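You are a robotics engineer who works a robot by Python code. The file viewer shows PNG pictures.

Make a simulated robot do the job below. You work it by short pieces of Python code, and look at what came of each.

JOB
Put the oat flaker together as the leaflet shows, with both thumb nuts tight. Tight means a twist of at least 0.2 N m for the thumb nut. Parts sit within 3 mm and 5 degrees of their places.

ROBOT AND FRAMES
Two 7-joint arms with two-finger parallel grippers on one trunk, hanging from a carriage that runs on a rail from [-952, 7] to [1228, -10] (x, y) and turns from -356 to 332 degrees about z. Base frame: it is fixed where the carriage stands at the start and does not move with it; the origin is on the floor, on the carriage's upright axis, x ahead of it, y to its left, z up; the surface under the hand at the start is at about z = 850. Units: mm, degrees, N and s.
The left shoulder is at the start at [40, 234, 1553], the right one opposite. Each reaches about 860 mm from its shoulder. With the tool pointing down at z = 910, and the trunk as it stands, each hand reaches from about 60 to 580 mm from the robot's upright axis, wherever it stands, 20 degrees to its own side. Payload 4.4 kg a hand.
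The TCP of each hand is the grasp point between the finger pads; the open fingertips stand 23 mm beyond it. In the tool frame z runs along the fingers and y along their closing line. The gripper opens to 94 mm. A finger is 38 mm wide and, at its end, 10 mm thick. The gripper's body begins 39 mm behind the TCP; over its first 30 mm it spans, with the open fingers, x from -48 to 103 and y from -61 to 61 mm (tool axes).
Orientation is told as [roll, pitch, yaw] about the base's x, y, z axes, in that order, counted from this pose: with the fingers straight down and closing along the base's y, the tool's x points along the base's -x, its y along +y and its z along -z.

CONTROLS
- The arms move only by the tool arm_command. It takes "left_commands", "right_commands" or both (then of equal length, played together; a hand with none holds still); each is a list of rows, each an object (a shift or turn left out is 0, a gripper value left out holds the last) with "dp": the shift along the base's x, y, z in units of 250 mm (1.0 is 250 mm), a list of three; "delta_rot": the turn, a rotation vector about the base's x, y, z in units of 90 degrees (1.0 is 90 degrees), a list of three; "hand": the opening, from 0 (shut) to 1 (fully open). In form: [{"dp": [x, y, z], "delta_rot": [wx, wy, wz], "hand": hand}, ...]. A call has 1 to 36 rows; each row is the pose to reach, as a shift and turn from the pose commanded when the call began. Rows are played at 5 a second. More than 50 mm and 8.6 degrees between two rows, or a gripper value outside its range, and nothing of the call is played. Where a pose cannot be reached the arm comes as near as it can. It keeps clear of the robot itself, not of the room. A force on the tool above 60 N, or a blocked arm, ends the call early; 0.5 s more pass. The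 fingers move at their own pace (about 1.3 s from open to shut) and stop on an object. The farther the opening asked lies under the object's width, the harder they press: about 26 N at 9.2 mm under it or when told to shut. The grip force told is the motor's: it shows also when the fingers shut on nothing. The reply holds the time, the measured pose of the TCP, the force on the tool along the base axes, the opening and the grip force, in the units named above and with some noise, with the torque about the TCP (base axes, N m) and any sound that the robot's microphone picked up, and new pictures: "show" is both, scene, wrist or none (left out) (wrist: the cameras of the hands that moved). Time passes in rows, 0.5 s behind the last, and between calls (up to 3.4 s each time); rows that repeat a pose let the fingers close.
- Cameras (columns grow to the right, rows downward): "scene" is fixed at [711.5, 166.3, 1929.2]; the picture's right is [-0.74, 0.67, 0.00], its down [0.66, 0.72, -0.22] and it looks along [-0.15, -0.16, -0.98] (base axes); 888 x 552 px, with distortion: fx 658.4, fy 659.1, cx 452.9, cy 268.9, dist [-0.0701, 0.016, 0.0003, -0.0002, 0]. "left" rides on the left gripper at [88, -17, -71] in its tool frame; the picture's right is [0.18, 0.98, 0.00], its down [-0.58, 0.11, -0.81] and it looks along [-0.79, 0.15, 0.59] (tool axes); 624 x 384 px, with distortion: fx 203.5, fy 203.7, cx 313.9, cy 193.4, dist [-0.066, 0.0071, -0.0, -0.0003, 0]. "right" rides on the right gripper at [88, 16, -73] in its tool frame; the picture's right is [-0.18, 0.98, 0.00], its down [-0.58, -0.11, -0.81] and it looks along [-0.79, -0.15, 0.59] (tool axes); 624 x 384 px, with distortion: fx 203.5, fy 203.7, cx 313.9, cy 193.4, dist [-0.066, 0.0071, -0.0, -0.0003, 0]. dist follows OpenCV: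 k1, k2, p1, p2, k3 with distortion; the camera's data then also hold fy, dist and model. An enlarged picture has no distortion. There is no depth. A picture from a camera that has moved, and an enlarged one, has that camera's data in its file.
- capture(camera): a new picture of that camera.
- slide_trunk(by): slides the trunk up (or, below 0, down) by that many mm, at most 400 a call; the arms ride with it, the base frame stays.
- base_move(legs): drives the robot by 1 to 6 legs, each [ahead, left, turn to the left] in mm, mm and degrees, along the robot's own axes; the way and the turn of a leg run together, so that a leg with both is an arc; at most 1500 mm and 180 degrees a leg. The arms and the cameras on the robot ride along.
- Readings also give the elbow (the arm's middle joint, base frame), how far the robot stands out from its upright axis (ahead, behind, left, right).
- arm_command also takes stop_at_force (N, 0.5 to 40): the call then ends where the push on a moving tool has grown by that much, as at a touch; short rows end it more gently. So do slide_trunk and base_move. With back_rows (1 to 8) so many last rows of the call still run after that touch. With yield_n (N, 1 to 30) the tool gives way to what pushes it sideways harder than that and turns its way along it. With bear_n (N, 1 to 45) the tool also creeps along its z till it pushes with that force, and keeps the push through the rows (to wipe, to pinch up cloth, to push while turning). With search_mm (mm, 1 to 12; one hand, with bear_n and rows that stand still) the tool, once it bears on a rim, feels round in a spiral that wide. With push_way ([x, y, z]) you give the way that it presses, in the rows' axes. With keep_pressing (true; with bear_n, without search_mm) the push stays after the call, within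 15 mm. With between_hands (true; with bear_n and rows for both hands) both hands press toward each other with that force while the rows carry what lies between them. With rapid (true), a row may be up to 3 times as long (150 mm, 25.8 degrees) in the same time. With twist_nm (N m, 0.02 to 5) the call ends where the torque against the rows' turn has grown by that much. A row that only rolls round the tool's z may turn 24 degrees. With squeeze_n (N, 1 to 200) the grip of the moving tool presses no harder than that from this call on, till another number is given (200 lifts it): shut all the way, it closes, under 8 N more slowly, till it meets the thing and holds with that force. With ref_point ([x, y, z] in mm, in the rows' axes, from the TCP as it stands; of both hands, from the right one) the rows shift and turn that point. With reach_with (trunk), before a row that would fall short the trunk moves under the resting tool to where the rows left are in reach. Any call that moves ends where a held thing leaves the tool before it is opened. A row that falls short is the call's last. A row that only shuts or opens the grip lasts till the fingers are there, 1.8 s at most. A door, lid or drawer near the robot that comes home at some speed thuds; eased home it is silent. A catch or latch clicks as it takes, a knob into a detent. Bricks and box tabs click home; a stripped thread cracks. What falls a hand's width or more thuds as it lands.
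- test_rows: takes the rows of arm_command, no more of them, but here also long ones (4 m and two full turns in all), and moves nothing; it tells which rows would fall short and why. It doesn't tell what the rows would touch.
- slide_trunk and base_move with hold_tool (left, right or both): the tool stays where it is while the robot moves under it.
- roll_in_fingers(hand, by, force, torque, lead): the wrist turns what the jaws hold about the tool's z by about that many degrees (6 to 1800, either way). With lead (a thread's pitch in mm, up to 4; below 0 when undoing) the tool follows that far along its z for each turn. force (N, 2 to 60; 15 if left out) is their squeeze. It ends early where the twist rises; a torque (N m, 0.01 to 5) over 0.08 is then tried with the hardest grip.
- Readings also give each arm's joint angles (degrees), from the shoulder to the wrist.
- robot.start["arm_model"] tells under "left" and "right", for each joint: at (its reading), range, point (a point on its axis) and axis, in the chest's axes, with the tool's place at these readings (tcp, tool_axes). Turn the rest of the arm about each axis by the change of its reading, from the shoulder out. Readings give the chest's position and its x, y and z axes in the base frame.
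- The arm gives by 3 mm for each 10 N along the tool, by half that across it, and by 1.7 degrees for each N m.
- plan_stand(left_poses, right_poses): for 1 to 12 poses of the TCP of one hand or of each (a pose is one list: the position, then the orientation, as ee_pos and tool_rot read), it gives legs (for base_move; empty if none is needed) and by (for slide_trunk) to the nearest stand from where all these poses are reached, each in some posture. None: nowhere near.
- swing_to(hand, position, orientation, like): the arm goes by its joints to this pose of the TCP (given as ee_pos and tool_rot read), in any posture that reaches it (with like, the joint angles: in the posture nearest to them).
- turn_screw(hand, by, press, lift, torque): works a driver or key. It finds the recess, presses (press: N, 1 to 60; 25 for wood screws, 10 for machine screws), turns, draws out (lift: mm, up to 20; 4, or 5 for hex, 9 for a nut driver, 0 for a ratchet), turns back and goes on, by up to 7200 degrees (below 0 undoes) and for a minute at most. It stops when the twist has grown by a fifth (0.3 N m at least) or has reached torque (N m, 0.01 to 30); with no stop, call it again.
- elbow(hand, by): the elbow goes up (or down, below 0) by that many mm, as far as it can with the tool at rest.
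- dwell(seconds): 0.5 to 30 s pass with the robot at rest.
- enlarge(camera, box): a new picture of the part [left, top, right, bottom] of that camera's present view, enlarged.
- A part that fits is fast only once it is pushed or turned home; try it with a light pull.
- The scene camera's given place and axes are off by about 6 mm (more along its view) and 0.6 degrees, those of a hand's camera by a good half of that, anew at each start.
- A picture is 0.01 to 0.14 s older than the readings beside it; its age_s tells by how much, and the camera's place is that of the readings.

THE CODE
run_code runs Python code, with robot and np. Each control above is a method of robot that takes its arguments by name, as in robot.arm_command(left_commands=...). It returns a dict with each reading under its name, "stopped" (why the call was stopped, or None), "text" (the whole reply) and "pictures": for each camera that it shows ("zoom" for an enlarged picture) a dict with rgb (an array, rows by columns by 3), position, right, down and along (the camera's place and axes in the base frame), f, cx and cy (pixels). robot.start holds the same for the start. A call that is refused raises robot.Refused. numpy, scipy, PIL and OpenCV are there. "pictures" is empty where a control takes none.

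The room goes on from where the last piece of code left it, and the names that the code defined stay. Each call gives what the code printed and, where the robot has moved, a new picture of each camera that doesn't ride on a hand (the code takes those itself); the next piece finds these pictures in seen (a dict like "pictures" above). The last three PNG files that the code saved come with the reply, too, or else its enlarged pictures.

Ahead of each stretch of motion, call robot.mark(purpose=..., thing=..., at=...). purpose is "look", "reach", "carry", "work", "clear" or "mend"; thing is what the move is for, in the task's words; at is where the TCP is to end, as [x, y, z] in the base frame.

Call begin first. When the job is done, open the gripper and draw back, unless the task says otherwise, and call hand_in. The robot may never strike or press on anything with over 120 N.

Request:
begin()

```text
The code runs in /workdir/runs/start0.
t: 0.0
left_ee_pos: [470.7, 76.8, 1205.1]
left_tool_rot: [0.0, 0.0, 0.0]
left_contact_force: [0.7, 0.1, 1.0]
left_ft_torque: [-0.02, 0.01, 0.01]
left_gripper_width: 94.1
left_gripper_force: 0.0
left_joint angles: [52.0, 25.3, -70.7, 100.9, 56.8, -96.8, 67.7]
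left_elbow: [323.5, 366.2, 1345.6]
right_ee_pos: [506.3, -377.2, 1216.2]
right_tool_rot: [-0.1, 0.1, 0.0]
right_contact_force: [-0.2, -0.2, 0.8]
right_ft_torque: [-0.01, -0.03, 0.03]
right_gripper_width: 94.1
right_gripper_force: 0.0
right_joint angles: [24.3, 31.6, -9.9, 95.3, 36.1, -113.2, 12.2]
right_elbow: [200.6, -424.2, 1272.0]
trunk travel left (down, up): [-770.0, 0.0]
robot x, y, heading: [-1.8, 1.0, -0.1]
stands out: [555.0, 94.0, 441.0, 501.0]
chest position: [0.3, 0.5, 1553.4]
chest axes: [[1.0, 0.0, 0.0], [0.0, 1.0, 0.0], [0.0, 0.0, 1.0]]
at 0 s; pictures: scene
```

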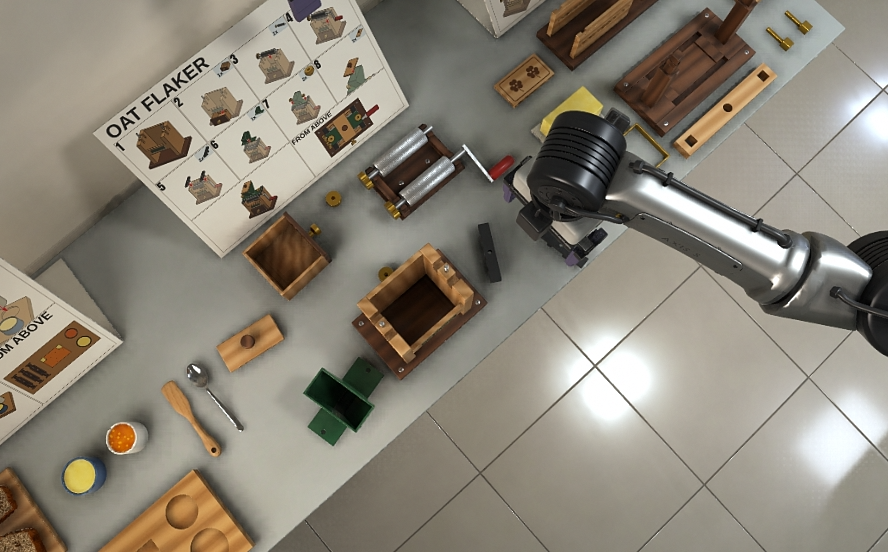

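```python
from PIL import Image
import cv2, json
print(robot.start.keys())
print({k:(v if k!='rgb' else v.shape) for k,v in robot.start['pictures']['scene'].items()})
def save(p,name):
    Image.fromarray(p['rgb'] if isinstance(p,dict) else p).save(name)
r=robot.enlarge(camera='scene',box=[90,0,420,260]); save(r['pictures']['zoom'],'a.png')
print({k:(v if k!='rgb' else v.shape) for k,v in r['pictures']['zoom'].items()})
r=robot.enlarge(camera='scene',box=[210,100,540,460]); save(r['pictures']['zoom'],'b.png')
print(robot.start['arm_model'])
```

```text
dict_keys(['stopped', 'text', 't', 'left_ee_pos', 'left_tool_rot', 'left_contact_force', 'left_ft_torque', 'left_gripper_width', 'left_gripper_force', 'left_joint angles', 'left_elbow', 'right_ee_pos', 'right_tool_rot', 'right_contact_force', 'right_ft_torque', 'right_gripper_width', 'right_gripper_force', 'right_joint angles', 'right_elbow', 'trunk travel left (down, up)', 'robot x, y, heading', 'stands out', 'chest position', 'chest axes', 'pictures', 'arm_model'])
{'position': array([ 711.5,  166.3, 1929.2]), 'right': array([-0.7398,  0.6729,  0.    ]), 'down': array([ 0.6563,  0.7216, -0.2202]), 'along': array([-0.1481, -0.1629, -0.9755]), 'f': 658.4, 'cx': 452.9, 'cy': 268.9, 'fy': 659.1, 'dist': array([-0.0701,  0.016 ,  0.0003, -0.0002,  0.    ]), 'model': 'radial', 'age_s': 0.1, 'rgb': (552, 888, 3)}
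{'position': array([ 711.5,  166.3, 1929.2]), 'right': array([-0.7398,  0.6729,  0.    ]), 'down': array([ 0.6563,  0.7216, -0.2202]), 'along': array([-0.1481, -0.1629, -0.9755]), 'f': 1347.8, 'cx': 860.9, 'cy': 567.6, 'age_s': 0.1, 'rgb': (549, 888, 3)}
{'left': {'at': [51.99, 25.33, -70.68, 100.95, 56.78, -96.75, 67.69], 'range': [[-66.0, 170.0], [-23.0, 147.0], [-147.0, 147.0], [2.0, 144.0], [-164.0, 164.0], [-115.0, 115.0], [-172.0, 172.0]], 'point': [[40.0, 161.4, 0.0], [40.0, 234.4, 0.0], [120.0, 282.4, -62.5], [323.0, 367.9, -208.0], [387.3, 280.3, -212.8], [470.7, 76.9, -186.8], [470.7, 76.9, -241.8]], 'axis': [[0.0, -1.0, 0.0], [0.6158, 0.0, 0.7879], [-0.7122, -0.4278, 0.5566], [-0.4696, -0.2991, -0.8307], [-0.3771, 0.9187, -0.1175], [-0.9251, -0.3797, 0.0002], [0.0002, 0.0, 1.0]], 'slides': [False, False, False, False, False, False, False], 'tcp': [470.7, 76.9, -348.8], 'tool_axes': [[-1.0, -0.0001, 0.0002], [-0.0001, 1.0, 0.0], [-0.0002, 0.0, -1.0]]}, 'right': {'at': [24.33, 31.64, -9.86, 95.3, 36.1, -113.23, 12.17], 'range': [[-66.0, 170.0], [-23.0, 147.0], [-147.0, 147.0], [2.0, 144.0], [-164.0, 164.0], [-115.0, 115.0], [-172.0, 172.0]], 'point': [[40.0, -161.4, 0.0], [40.0, -234.3, 0.0], [79.4, -293.3, -87.1], [200.6, -426.2, -280.4], [307.8, -422.0, -262.5], [506.6, -379.1, -175.3], [506.6, -379.1, -230.3]], 'axis': [[0.0, -1.0, 0.0], [-0.9112, 0.0, -0.412], [0.3507, -0.5245, -0.7758], [-0.0569, -0.8388, 0.5414], [0.8983, 0.1936, 0.3943], [0.2107, -0.9776, 0.0], [-0.0002, 0.0, -1.0]], 'slides': [False, False, False, False, False, False, False], 'tcp': [506.6, -379.1, -337.3], 'tool_axes': [[-1.0, 0.0001, 0.0002], [0.0001, 1.0, 0.0], [-0.0002, 0.0, -1.0]]}}
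at 0 s; pictures: a.png, b.png
```

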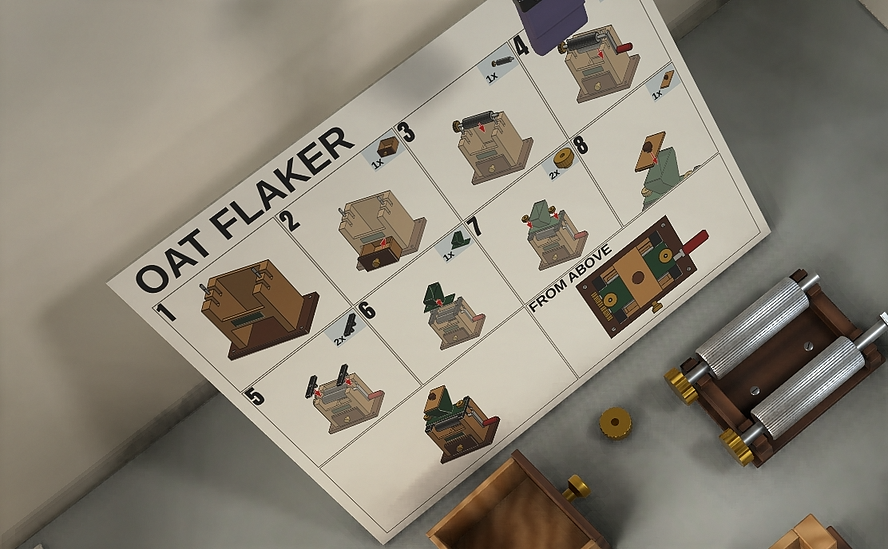

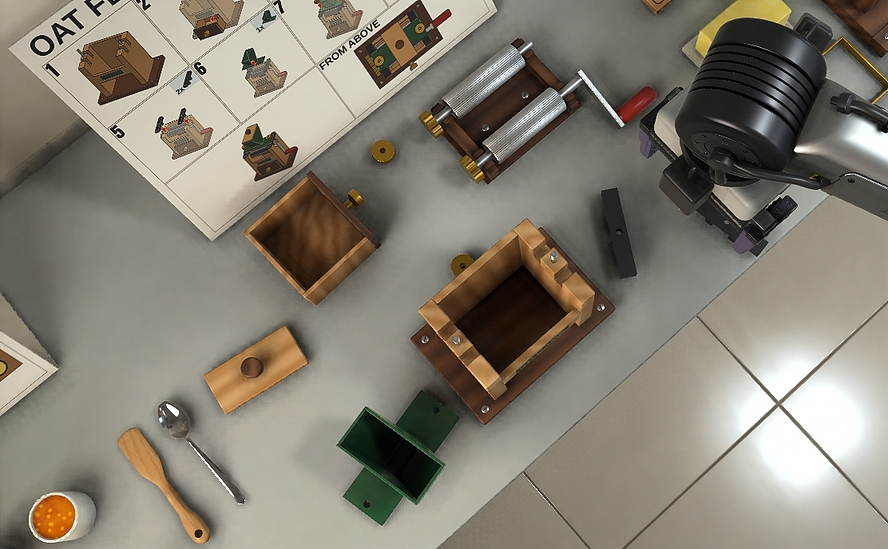

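```python
def zoom(box,name,cam='scene'):
    r=robot.enlarge(camera=cam,box=box); p=r['pictures']['zoom']; save(p,name); return p
zoom([110,60,260,180],'a.png'); zoom([230,0,380,110],'b.png'); zoom([160,120,310,230],'c.png')
```

```text
at 0 s; pictures: a.png, b.png, c.png
```

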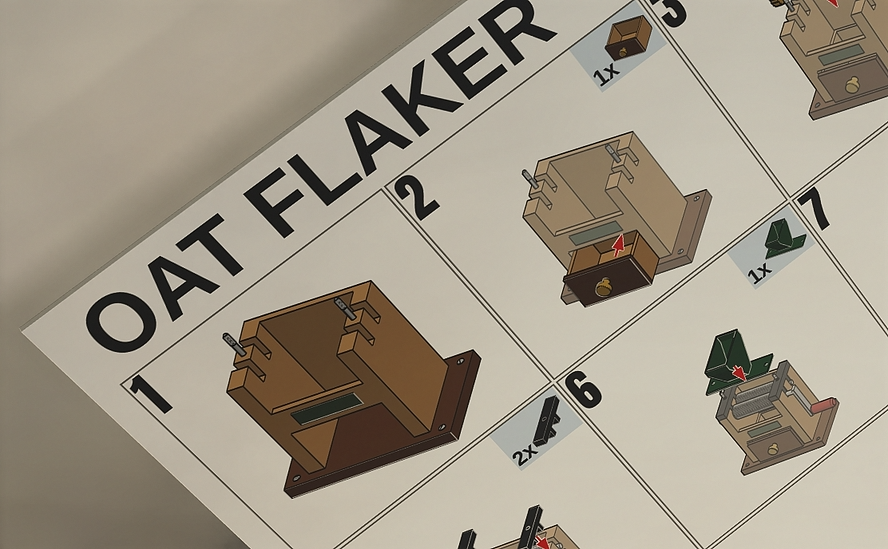

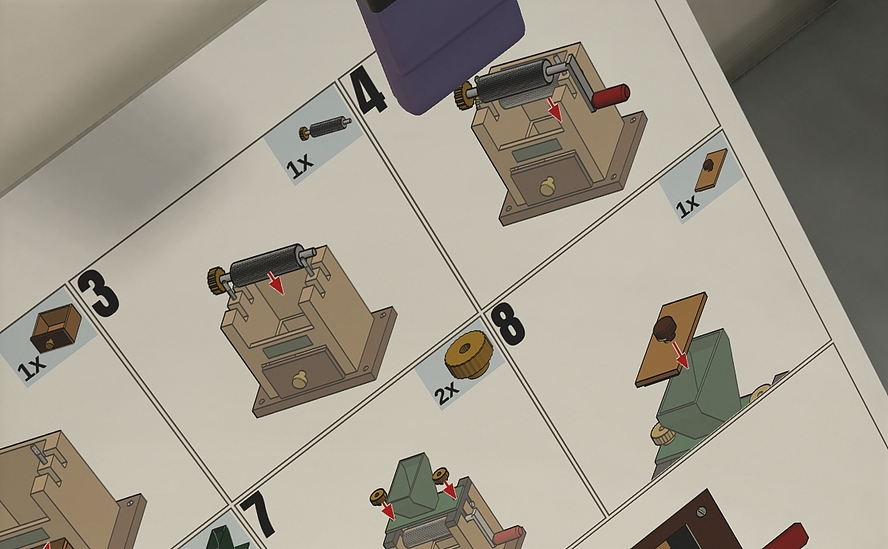

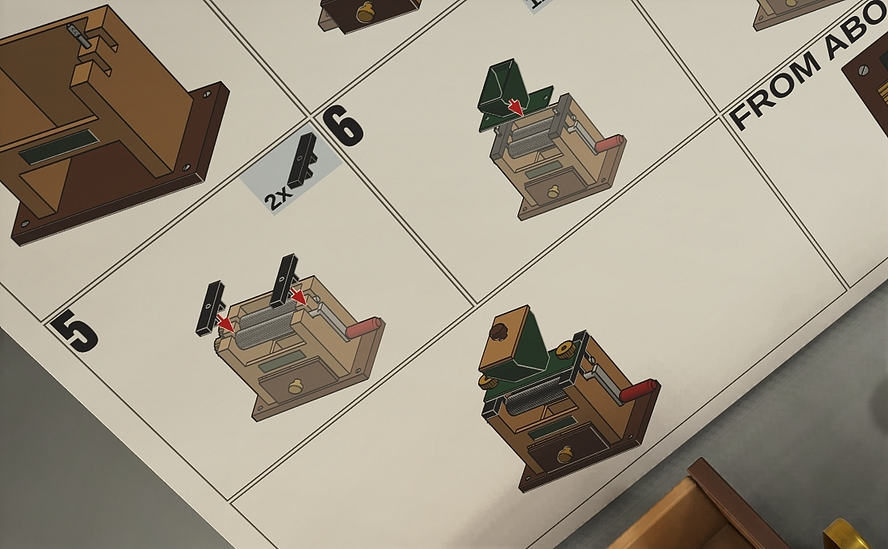

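```python
zoom([270,45,400,170],'a.png'); zoom([300,85,400,165],'b.png'); zoom([220,165,300,230],'c.png')
```

```text
at 0 s; pictures: a.png, b.png, c.png
```

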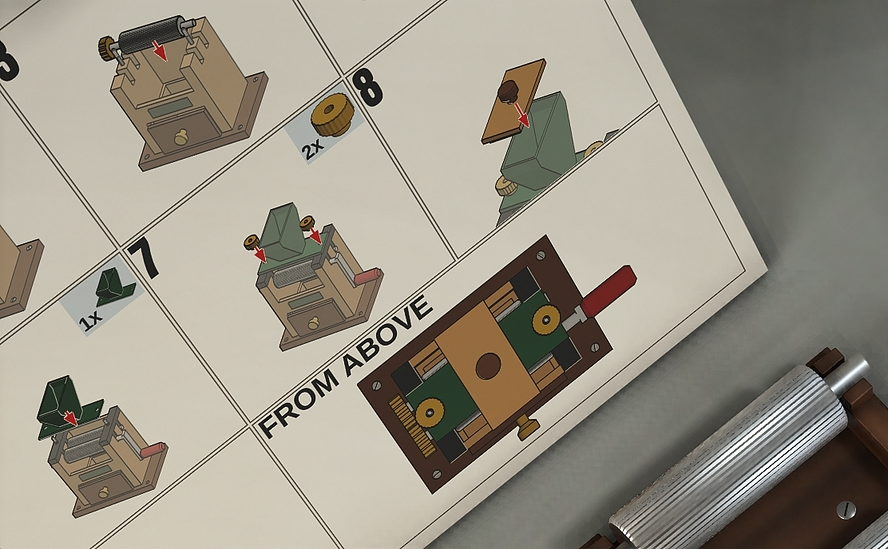

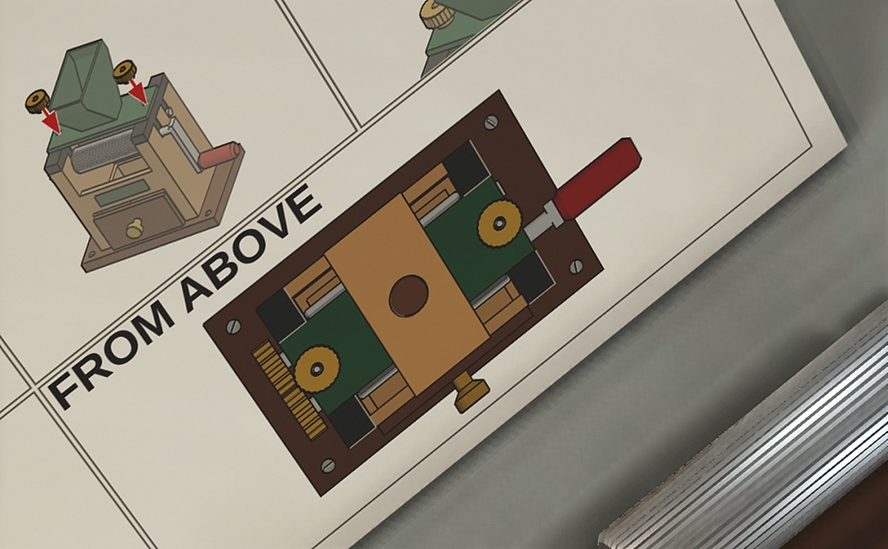

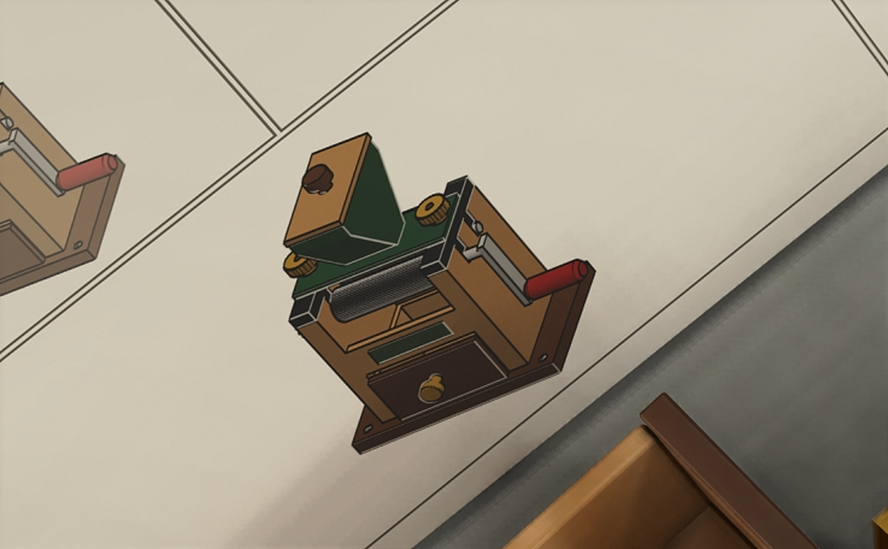

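```python
L=robot.capture(camera='left'); R=robot.capture(camera='right')
print(L.keys())
pl=L['pictures']['left']; pr=R['pictures']['right']
for p in (pl,pr): print({k:(v if k!='rgb' else v.shape) for k,v in p.items()})
def up(p,s=2): 
    im=p['rgb'] if isinstance(p,dict) else p
    return cv2.resize(im,None,fx=s,fy=s,interpolation=cv2.INTER_CUBIC)
save(up(pl),'a.png'); save(up(pr),'b.png')
zoom([335,215,515,395],'c.png')
```

```text
dict_keys(['stopped', 'text', 'taken', 'pictures'])
{'position': array([ 380.3,   62. , 1275.4]), 'right': array([-1.848e-01,  9.828e-01,  2.000e-04]), 'down': array([0.5813, 0.1092, 0.8063]), 'along': array([ 0.7924,  0.1491, -0.5915]), 'f': 203.5, 'cx': 313.9, 'cy': 193.4, 'fy': 203.7, 'dist': array([-0.066 ,  0.0071, -0.    , -0.0003,  0.    ]), 'model': 'radial', 'age_s': 0.051, 'rgb': (384, 624, 3)}
{'position': array([ 418.4, -362.2, 1288. ]), 'right': array([0.1836, 0.983 , 0.0016]), 'down': array([ 0.5818, -0.11  ,  0.8058]), 'along': array([ 0.7923, -0.147 , -0.5921]), 'f': 203.5, 'cx': 313.9, 'cy': 193.4, 'fy': 203.7, 'dist': array([-0.066 ,  0.0071, -0.    , -0.0003,  0.    ]), 'model': 'radial', 'age_s': 0.046, 'rgb': (384, 624, 3)}
at 0 s; pictures: a.png, b.png, c.png
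```

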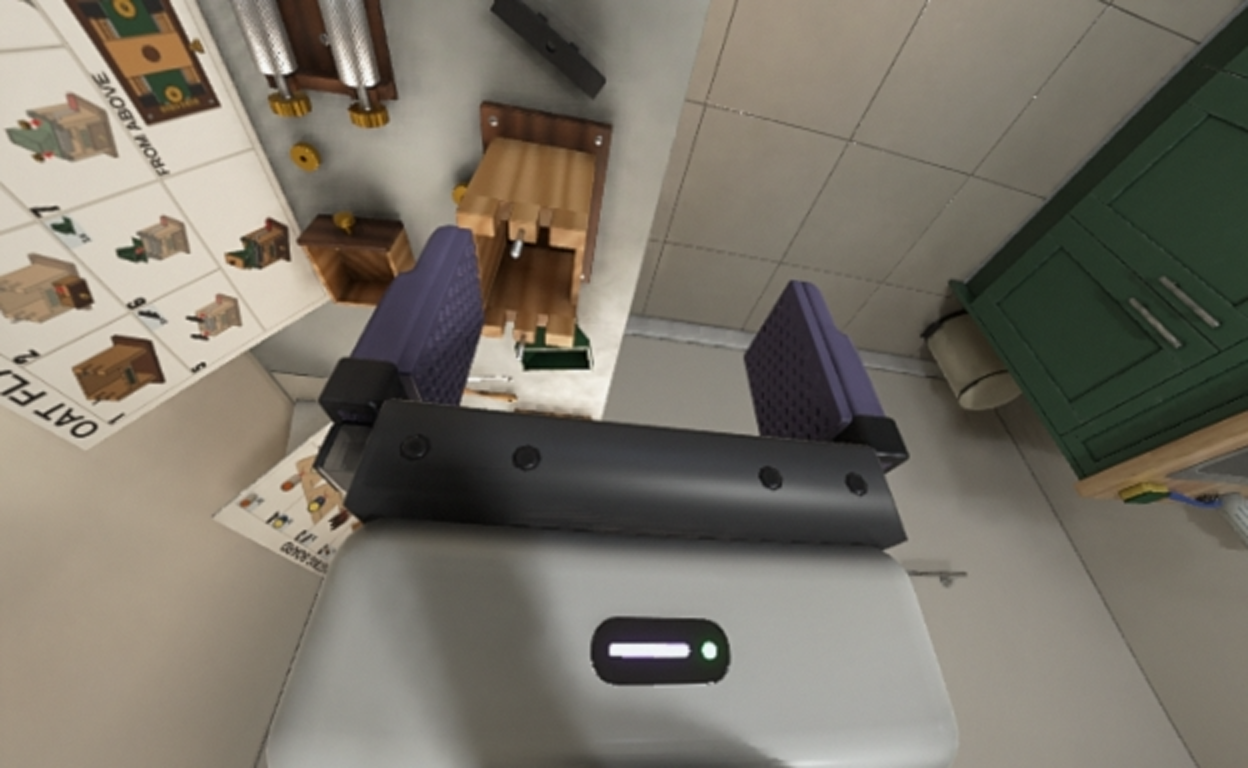

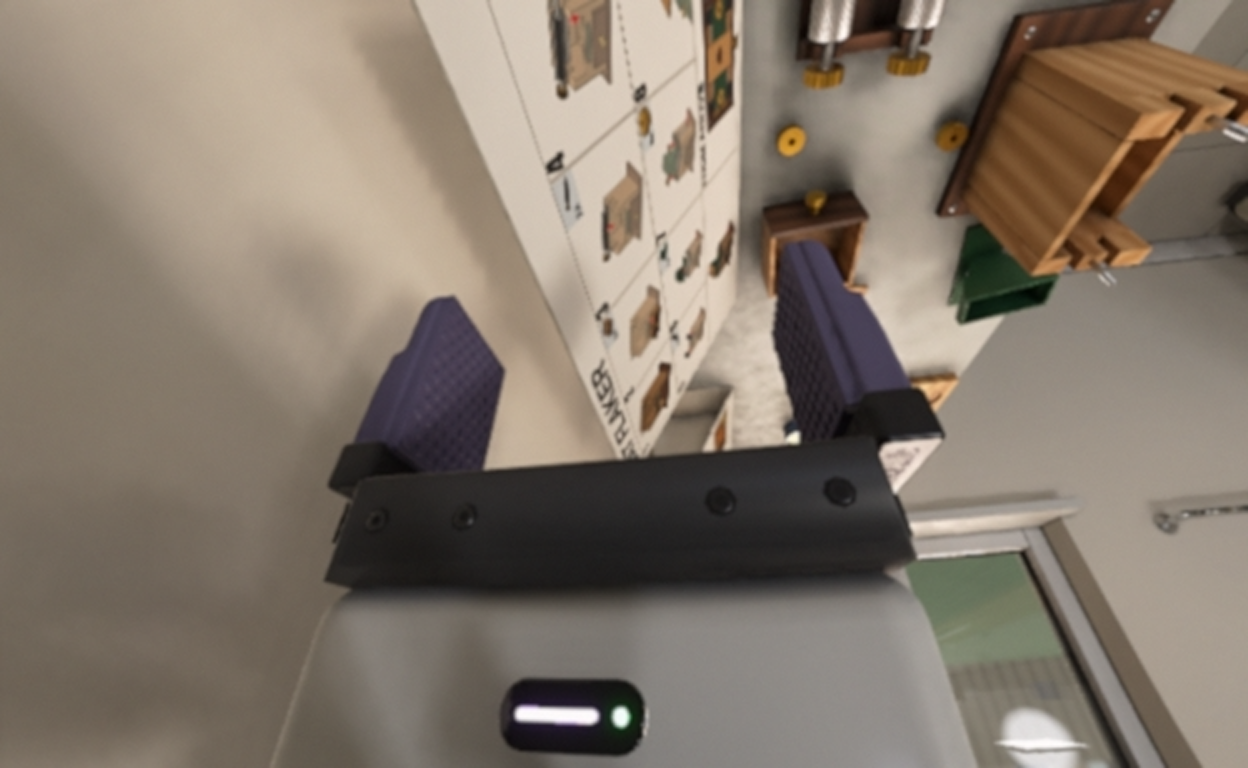

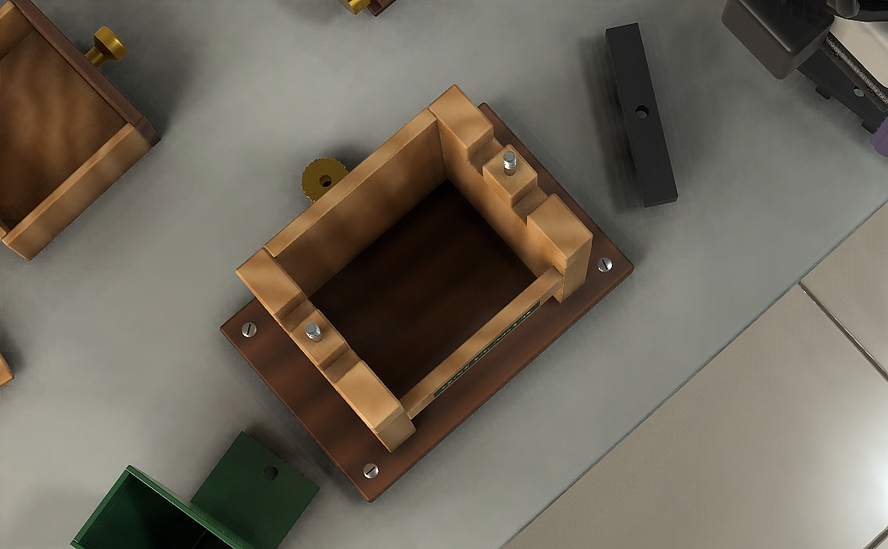

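```python
from scipy.spatial.transform import Rotation as Rot
from scipy.optimize import least_squares
def camR(p): return np.array([p['right'],p['down'],p['along']],float)
def camK(p): return np.array([[p['f'],0,p['cx']],[0,p.get('fy',p['f']),p['cy']],[0,0,1.]])
def proj(p,X):
    X=np.atleast_2d(np.array(X,float))
    c=(X-np.array(p['position']))@camR(p).T
    x=c[:,0]/c[:,2]; y=c[:,1]/c[:,2]
    if 'dist' in p and p['dist'] is not None:
        k1,k2,p1,p2,k3=p['dist']; r2=x*x+y*y; s=1+k1*r2+k2*r2*r2+k3*r2**3
        x,y=x*s+2*p1*x*y+p2*(r2+2*x*x), y*s+p1*(r2+2*y*y)+2*p2*x*y
    return np.stack([p['f']*x+p['cx'],p.get('fy',p['f'])*y+p['cy']],1)
def ray(p,uv):
    uv=np.array(uv,float)
    x=(uv[0]-p['cx'])/p['f']; y=(uv[1]-p['cy'])/p.get('fy',p['f'])
    if 'dist' in p and p['dist'] is not None:
        k1,k2,p1,p2,k3=p['dist']; x0,y0=x,y
        for i in range(50):
            r2=x*x+y*y; s=1+k1*r2+k2*r2*r2+k3*r2**3
            x,y=(x0-2*p1*x*y-p2*(r2+2*x*x))/s,(y0-p1*(r2+2*y*y)-2*p2*x*y)/s
    d=camR(p).T@np.array([x,y,1]); return d/np.linalg.norm(d)
def onz(p,uv,z):
    d=ray(p,uv); o=np.array(p['position']); return o+d*(z-o[2])/d[2]
def tri(obs):
    A=np.zeros((3,3)); b=np.zeros(3)
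    for p,uv in obs:
        d=ray(p,uv); M=np.eye(3)-np.outer(d,d); A+=M; b+=M@np.array(p['position'])
    X=np.linalg.solve(A,b)
    res=[np.linalg.norm(np.cross(ray(p,uv),X-np.array(p['position']))) for p,uv in obs]
    return X,np.round(res,1)
def ortho(p,z,x0,x1,y0,y1,s=1.5,grid=50):
    # picture right = -x, down = +y
    xs=np.arange(x1,x0,-1/s); ys=np.arange(y0,y1,1/s)
    XX,YY=np.meshgrid(xs,ys)
    uv=proj(p,np.stack([XX.ravel(),YY.ravel(),np.full(XX.size,z)],1)).astype(np.float32)
    im=cv2.remap(p['rgb'],uv[:,0].reshape(XX.shape),uv[:,1].reshape(XX.shape),cv2.INTER_CUBIC)
    if grid:
        ov=im.copy()
        for x in range(int(np.ceil(x0/grid)*grid),int(x1),grid):
            u=int(round((x1-x)*s)); cv2.line(ov,(u,0),(u,im.shape[0]),(0,255,255),1)
        for y in range(int(np.ceil(y0/grid)*grid),int(y1),grid):
            v=int(round((y-y0)*s)); cv2.line(ov,(0,v),(im.shape[1],v),(0,255,255),1)
        im=cv2.addWeighted(im,0.7,ov,0.3,0)
        for x in range(int(np.ceil(x0/grid)*grid),int(x1),grid):
            u=int(round((x1-x)*s)); cv2.putText(im,str(x),(u+2,12),0,0.4,(255,255,0),1)
        for y in range(int(np.ceil(y0/grid)*grid),int(y1),grid):
            v=int(round((y-y0)*s)); cv2.putText(im,str(y),(2,v-2),0,0.4,(255,255,0),1)
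    return im
S0=robot.capture(camera='scene')['pictures']['scene']
np.set_printoptions(precision=1,suppress=True)
save(ortho(S0,850,-100,1150,-550,200,1.1),'a.png')
zoom([440,0,740,280],'b.png')
zoom([345,110,525,235],'c.png')
```

```text
at 0 s; pictures: a.png, b.png, c.png
```

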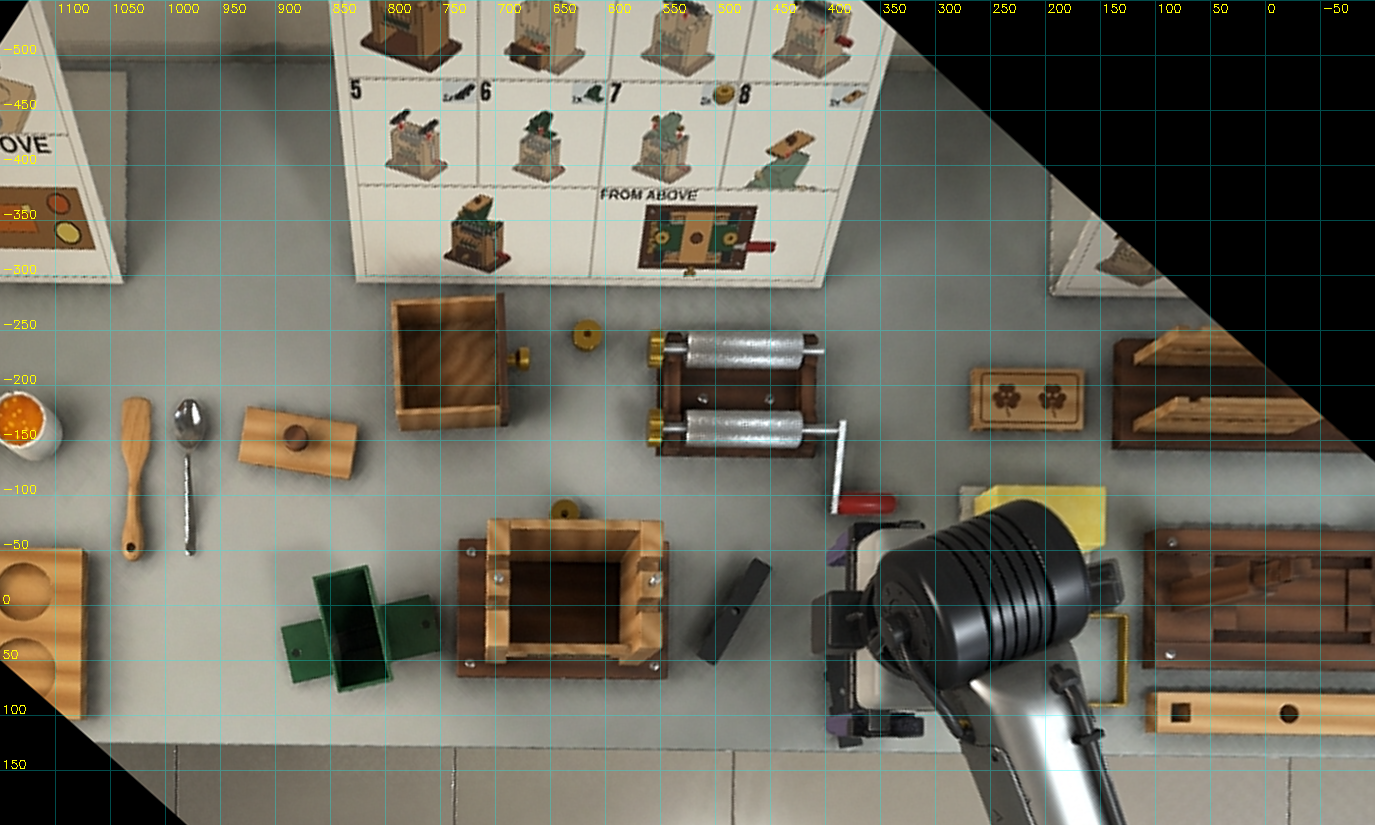

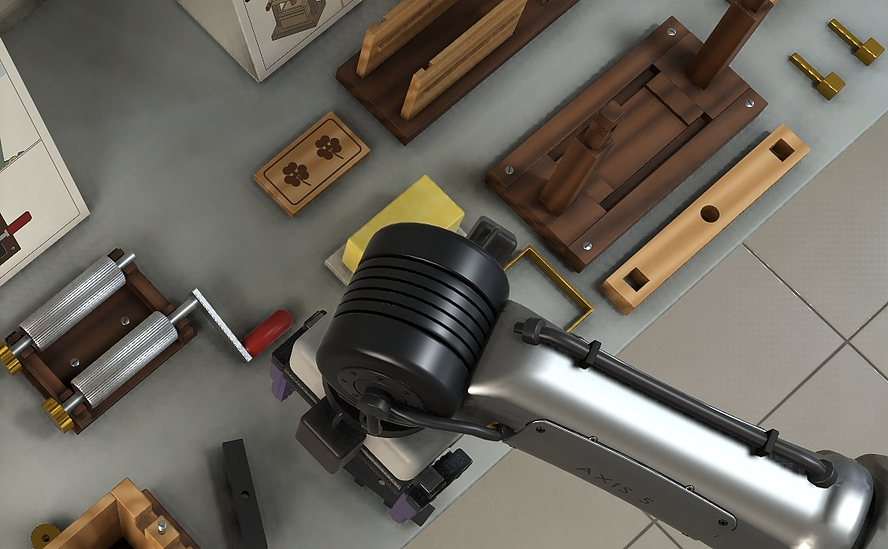

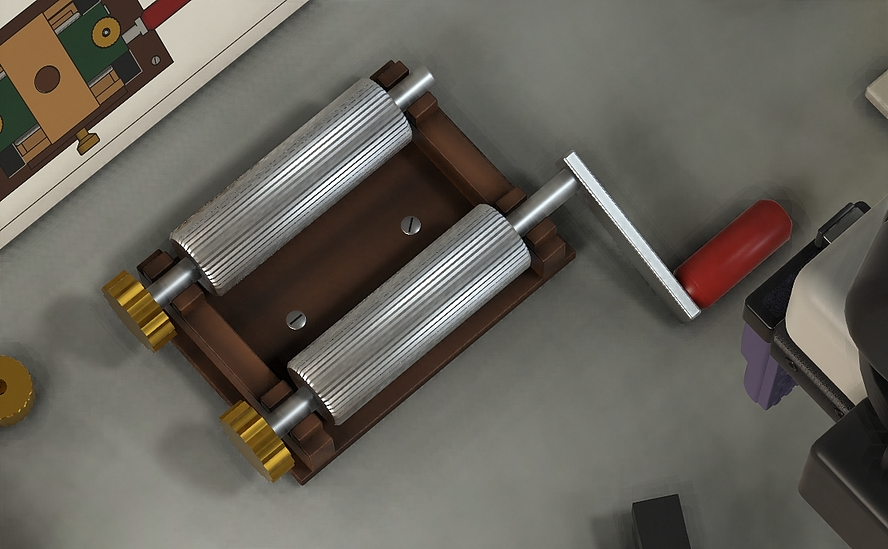

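```python
Z={}
Z['l0a']=zoom([210,35,330,195],'a.png','left')
Z['r0a']=zoom([455,0,624,170],'b.png','right')
Z['l0b']=zoom([110,0,240,160],'c.png','left')
for k in Z: print(k,{a:(v if a!='rgb' else v.shape) for a,v in Z[k].items()})
```

```text
l0a {'position': array([ 380.3,   62. , 1275.4]), 'right': array([-0.2,  1. ,  0. ]), 'down': array([0.6, 0.1, 0.8]), 'along': array([ 0.8,  0.1, -0.6]), 'f': 458.8, 'cx': 417.1, 'cy': 378.3, 'age_s': 0.051, 'rgb': (382, 624, 3)}
r0a {'position': array([ 418.4, -362.2, 1288. ]), 'right': array([0.2, 1. , 0. ]), 'down': array([ 0.6, -0.1,  0.8]), 'along': array([ 0.8, -0.1, -0.6]), 'f': 380.7, 'cx': -75.2, 'cy': 427.2, 'age_s': 0.046, 'rgb': (382, 624, 3)}
l0b {'position': array([ 380.3,   62. , 1275.4]), 'right': array([-0.2,  1. ,  0. ]), 'down': array([0.6, 0.1, 0.8]), 'along': array([ 0.8,  0.1, -0.6]), 'f': 419.4, 'cx': 627.0, 'cy': 451.5, 'age_s': 0.051, 'rgb': (382, 624, 3)}
at 0 s; pictures: a.png, b.png, c.png
```

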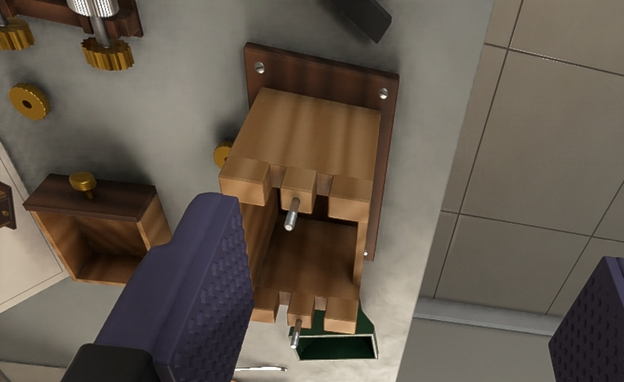

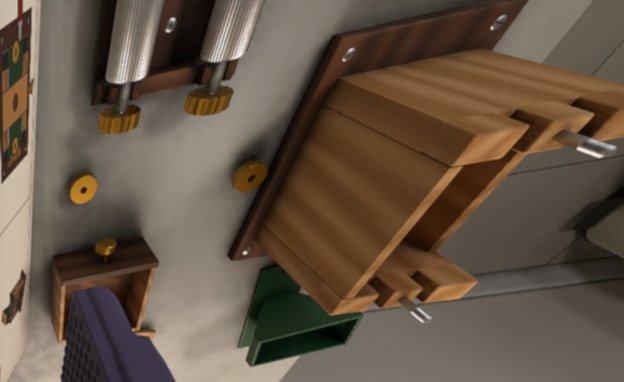

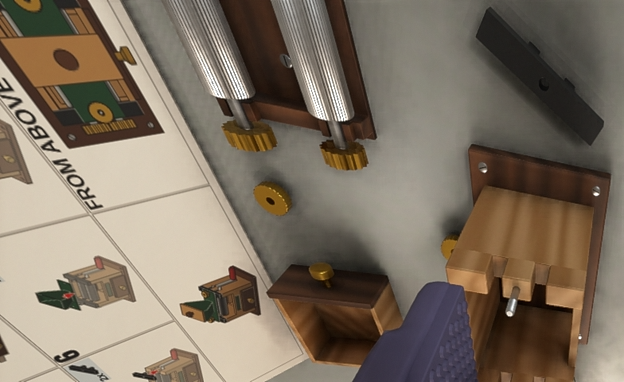

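```python
import time, pickle
SZ={'scene':(888,552),'left':(624,384),'right':(624,384)}
def mosaic(cam,box,k=4.0):
    """stitch enlargements into one undistorted picture with f = k*f0"""
    W,H=SZ[cam]; tw,th=W/k,H/k
    l,t,r,b=box
    nx=max(1,int(np.ceil((r-l-tw)/(tw*0.85)))+1); ny=max(1,int(np.ceil((b-t-th)/(th*0.85)))+1)
    tiles=[]
    for cy in (np.linspace(t+th/2,b-th/2,ny) if ny>1 else [(t+b)/2]):
        for cx in (np.linspace(l+tw/2,r-tw/2,nx) if nx>1 else [(l+r)/2]):
            cx=min(max(cx,tw/2),W-tw/2); cy=min(max(cy,th/2),H-th/2)
            bx=[int(round(cx-tw/2)),int(round(cy-th/2)),int(round(cx+tw/2)),int(round(cy+th/2))]
            tiles.append(robot.enlarge(camera=cam,box=bx)['pictures']['zoom'])
    f=k*(658.4 if cam=='scene' else 203.5)
    x0=min(-p['cx']/p['f'] for p in tiles); x1=max((p['rgb'].shape[1]-1-p['cx'])/p['f'] for p in tiles)
    y0=min(-p['cy']/p['f'] for p in tiles); y1=max((p['rgb'].shape[0]-1-p['cy'])/p['f'] for p in tiles)
    w,h=int((x1-x0)*f),int((y1-y0)*f); cx,cy=-x0*f,-y0*f
    acc=np.zeros((h,w,3),np.float32); ws=np.zeros((h,w),np.float32)
    for p in tiles:
        s=f/p['f']; M=np.array([[s,0,cx-s*p['cx']],[0,s,cy-s*p['cy']]])
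        hh,ww=p['rgb'].shape[:2]
        wt=np.minimum.outer(np.minimum(np.arange(hh),np.arange(hh)[::-1]),np.minimum(np.arange(ww),np.arange(ww)[::-1])).astype(np.float32)**2
        wt=cv2.warpAffine(wt,M,(w,h)); im=cv2.warpAffine(p['rgb'],M,(w,h),flags=cv2.INTER_CUBIC,borderMode=cv2.BORDER_REPLICATE)
        acc+=im*wt[...,None]; ws+=wt
    out={k_:tiles[0][k_] for k_ in ('position','right','down','along')}
    out.update(f=f,cx=cx,cy=cy,rgb=(acc/np.maximum(ws,1e-6)[...,None]).clip(0,255).astype(np.uint8),cam=cam,n=len(tiles))
    return out
t=time.time()
M={}
M['s0']=mosaic('scene',[200,100,540,460],4); print(time.time()-t,M['s0']['rgb'].shape,M['s0']['n'])
M['l0']=mosaic('left',[100,0,330,200],5); print(time.time()-t,M['l0']['rgb'].shape)
M['r0']=mosaic('right',[360,0,624,190],4); print(time.time()-t,M['r0']['rgb'].shape)
save(M['s0'],'a.png');save(M['l0'],'b.png');save(M['r0'],'c.png')
```

```text
5.865702390670776 (1458, 1383, 3) 6
9.500098943710327 (1144, 1363, 3)
12.933931589126587 (921, 1308, 3)
at 0 s; pictures: a.png, b.png, c.png
```

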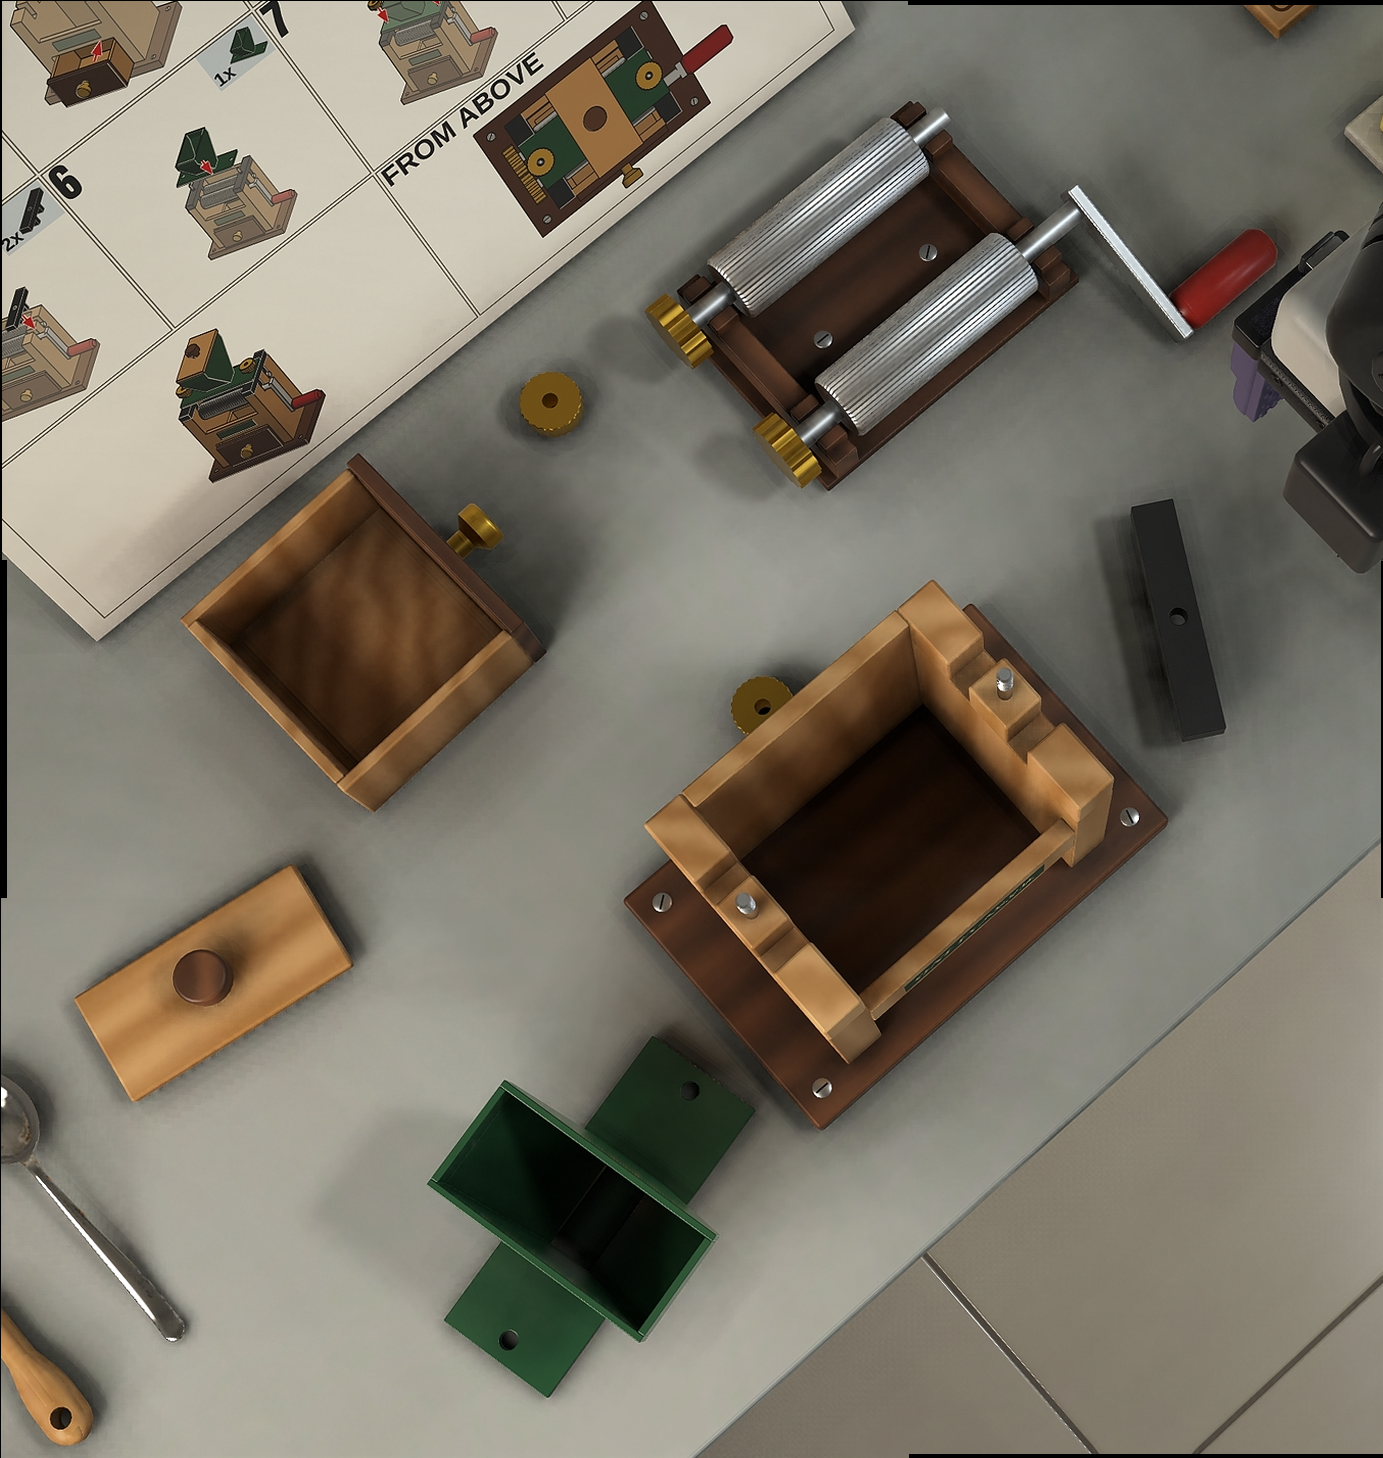

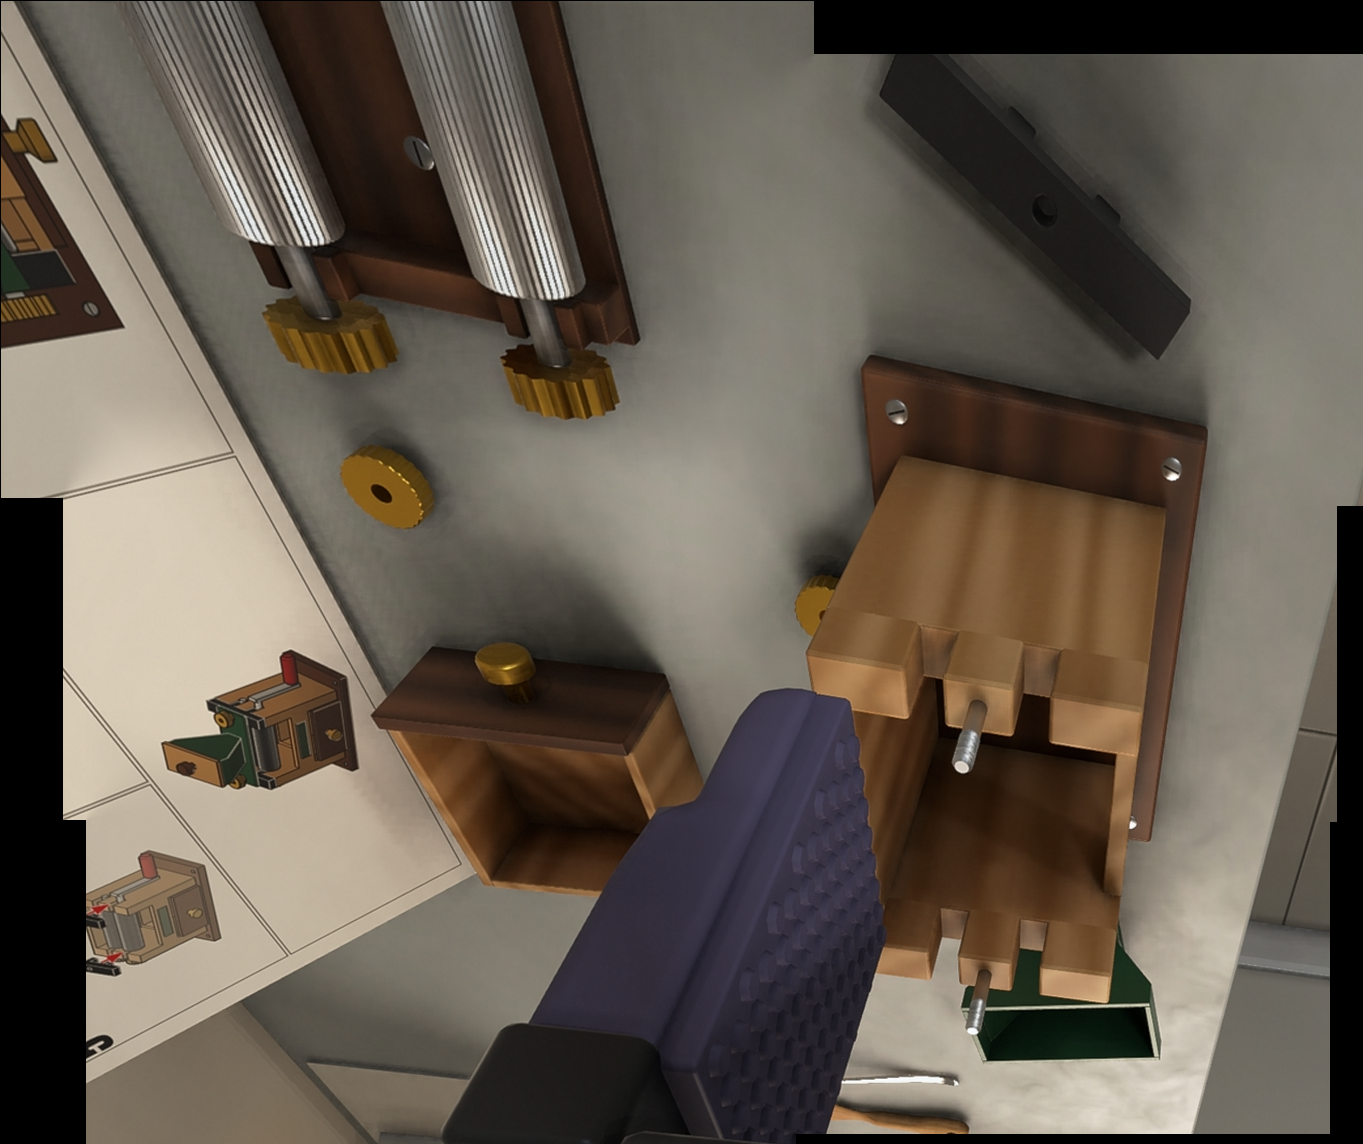

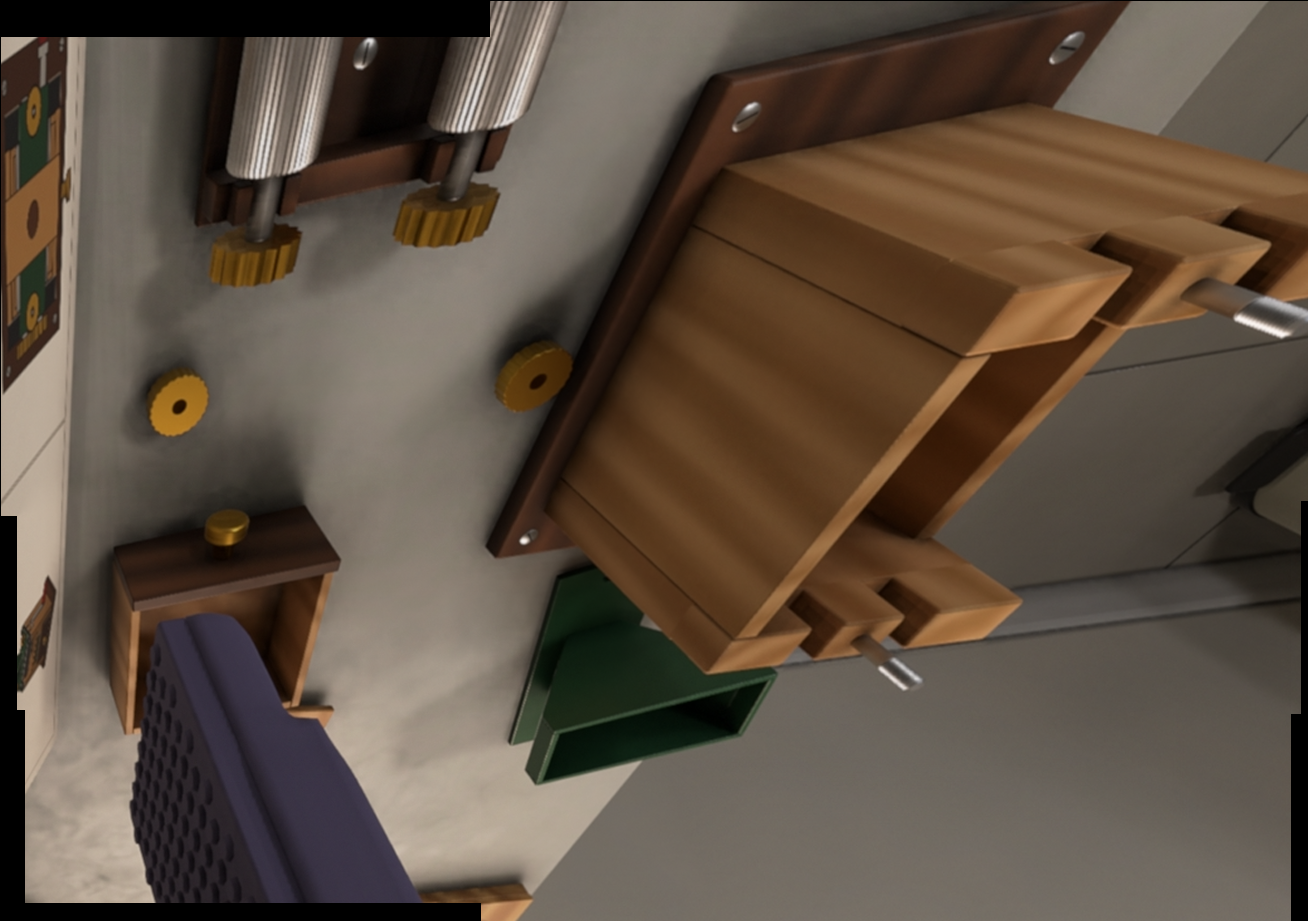

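```python
OBS={
'scrA':{'l0':(897,411),'r0':(747,116)},
'scrB':{'s0':(1130,817),'l0':(1171,468),'r0':(1067,47)},
'scrC':{'s0':(661,902),'r0':(528,537)},
'scrD':{'s0':(822,1088),'l0':(1130,823)},
'studR':{'s0':(1004,678),'l0':(962,766),'r0':(1295,326)},
'studL':{'s0':(744,902),'l0':(973,1029),'r0':(914,684)},
'nut1':{'s0':(550,400),'l0':(381,493),'r0':(179,407)},
'nut2':{'s0':(762,706),'r0':(538,381)},
'crS1':{'s0':(823,339),'l0':(419,153),'r0':(365,52)},
'cap1':{'s0':(1178,616),'l0':(1044,210)},
'wRb':{'s0':(932,581),'l0':(808,652),'r0':(1016,292)},
'wLb':{'s0':(645,826),'r0':(708,672)},
'wRf':{'s0':(1112,776),'l0':(1143,714)},
'wLf':{'s0':(829,1035),'l0':(1108,1001),'r0':(987,638)},
'hRb':{'s0':(504,1081),'l0':(962,1006),'r0':(552,731)},
'hLb':{'s0':(428,1184),'l0':(985,1061),'r0':(538,783)},
'hRf':{'s0':(717,1237),'l0':(1154,1002),'r0':(776,674)},
'hLf':{'s0':(642,1340),'l0':(1160,1057),'r0':(742,736)},
'dF1':{'s0':(357,454),'l0':(373,715),'r0':(133,600)},
'dF2':{'l0':(625,749),'r0':(339,560)},
'dF1b':{'l0':(433,648),'r0':(114,548)},
'dF2b':{'l0':(666,674),'r0':(304,507)},
'dB1':{'s0':(182,622),'l0':(487,885),'r0':(127,733)},
'baseC':{'s0':(625,901),'r0':(497,557)},
'baseB':{'s0':(1167,820),'l0':(1206,432)},
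'leafL':{'s0':(99,641)},
}
for k,o in OBS.items():
    if len(o)>1:
        X,res=tri([(M[v],uv) for v,uv in o.items()]); print(k,X,res)
```

```text
scrA [550.1 -34.1 859.1] [0.9 0.9]
scrB [551.9  61.8 862. ] [6.9 4.6 2.9]
scrC [718.7 -42.7 866.6] [4.1 4.1]
scrD [722.3  59.5 852.9] [5.9 5.9]
studR [ 575.5   11.8 1025.1] [6.  4.4 3.4]
studL [ 696.    11.1 1025.4] [6.2 5.2 3.7]
nut1 [ 616.3 -235.2  859.8] [6.8 5.  2.7]
nut2 [635.  -76.3 869.2] [4. 4.]
crS1 [ 509.  -181.5  849.6] [6.5 4.4 2.7]
cap1 [483.3  11.9 859.8] [4.4 4.4]
wRb [566.8 -37.4 995.5] [6.3 5.  3.2]
wLb [ 704.   -40.7 1001. ] [3.9 3.9]
wRf [569.1  59.4 989.7] [5. 5.]
wLf [703.9  61.4 996.7] [6.2 5.6 4.1]
hRb [807.4 -15.5 920.7] [7.3 6.3 3.4]
hLb [852.1  -4.3 921.5] [8.3 6.4 4. ]
hRf [784.6  83.  921.5] [7.8 6.8 3.1]
hLf [829.2  92.3 922.9] [7.6 6.6 3.8]
dF1 [ 693.3 -256.5  895.4] [7.1 5.4 3. ]
dF2 [ 689.5 -152.1  894.8] [1.1 1.1]
dF1b [ 694.8 -252.7  839.8] [1.9 1.9]
dF2b [ 688.4 -152.1  841.1] [2.3 2.3]
dB1 [ 790.5 -250.1  892.4] [7.1 5.5 3.1]
baseC [729.2 -53.  865.3] [4.2 4.2]
baseB [542.3  71.4 843.8] [5.3 5.3]
at 0 s; pictures: none, as the robot has not moved
```

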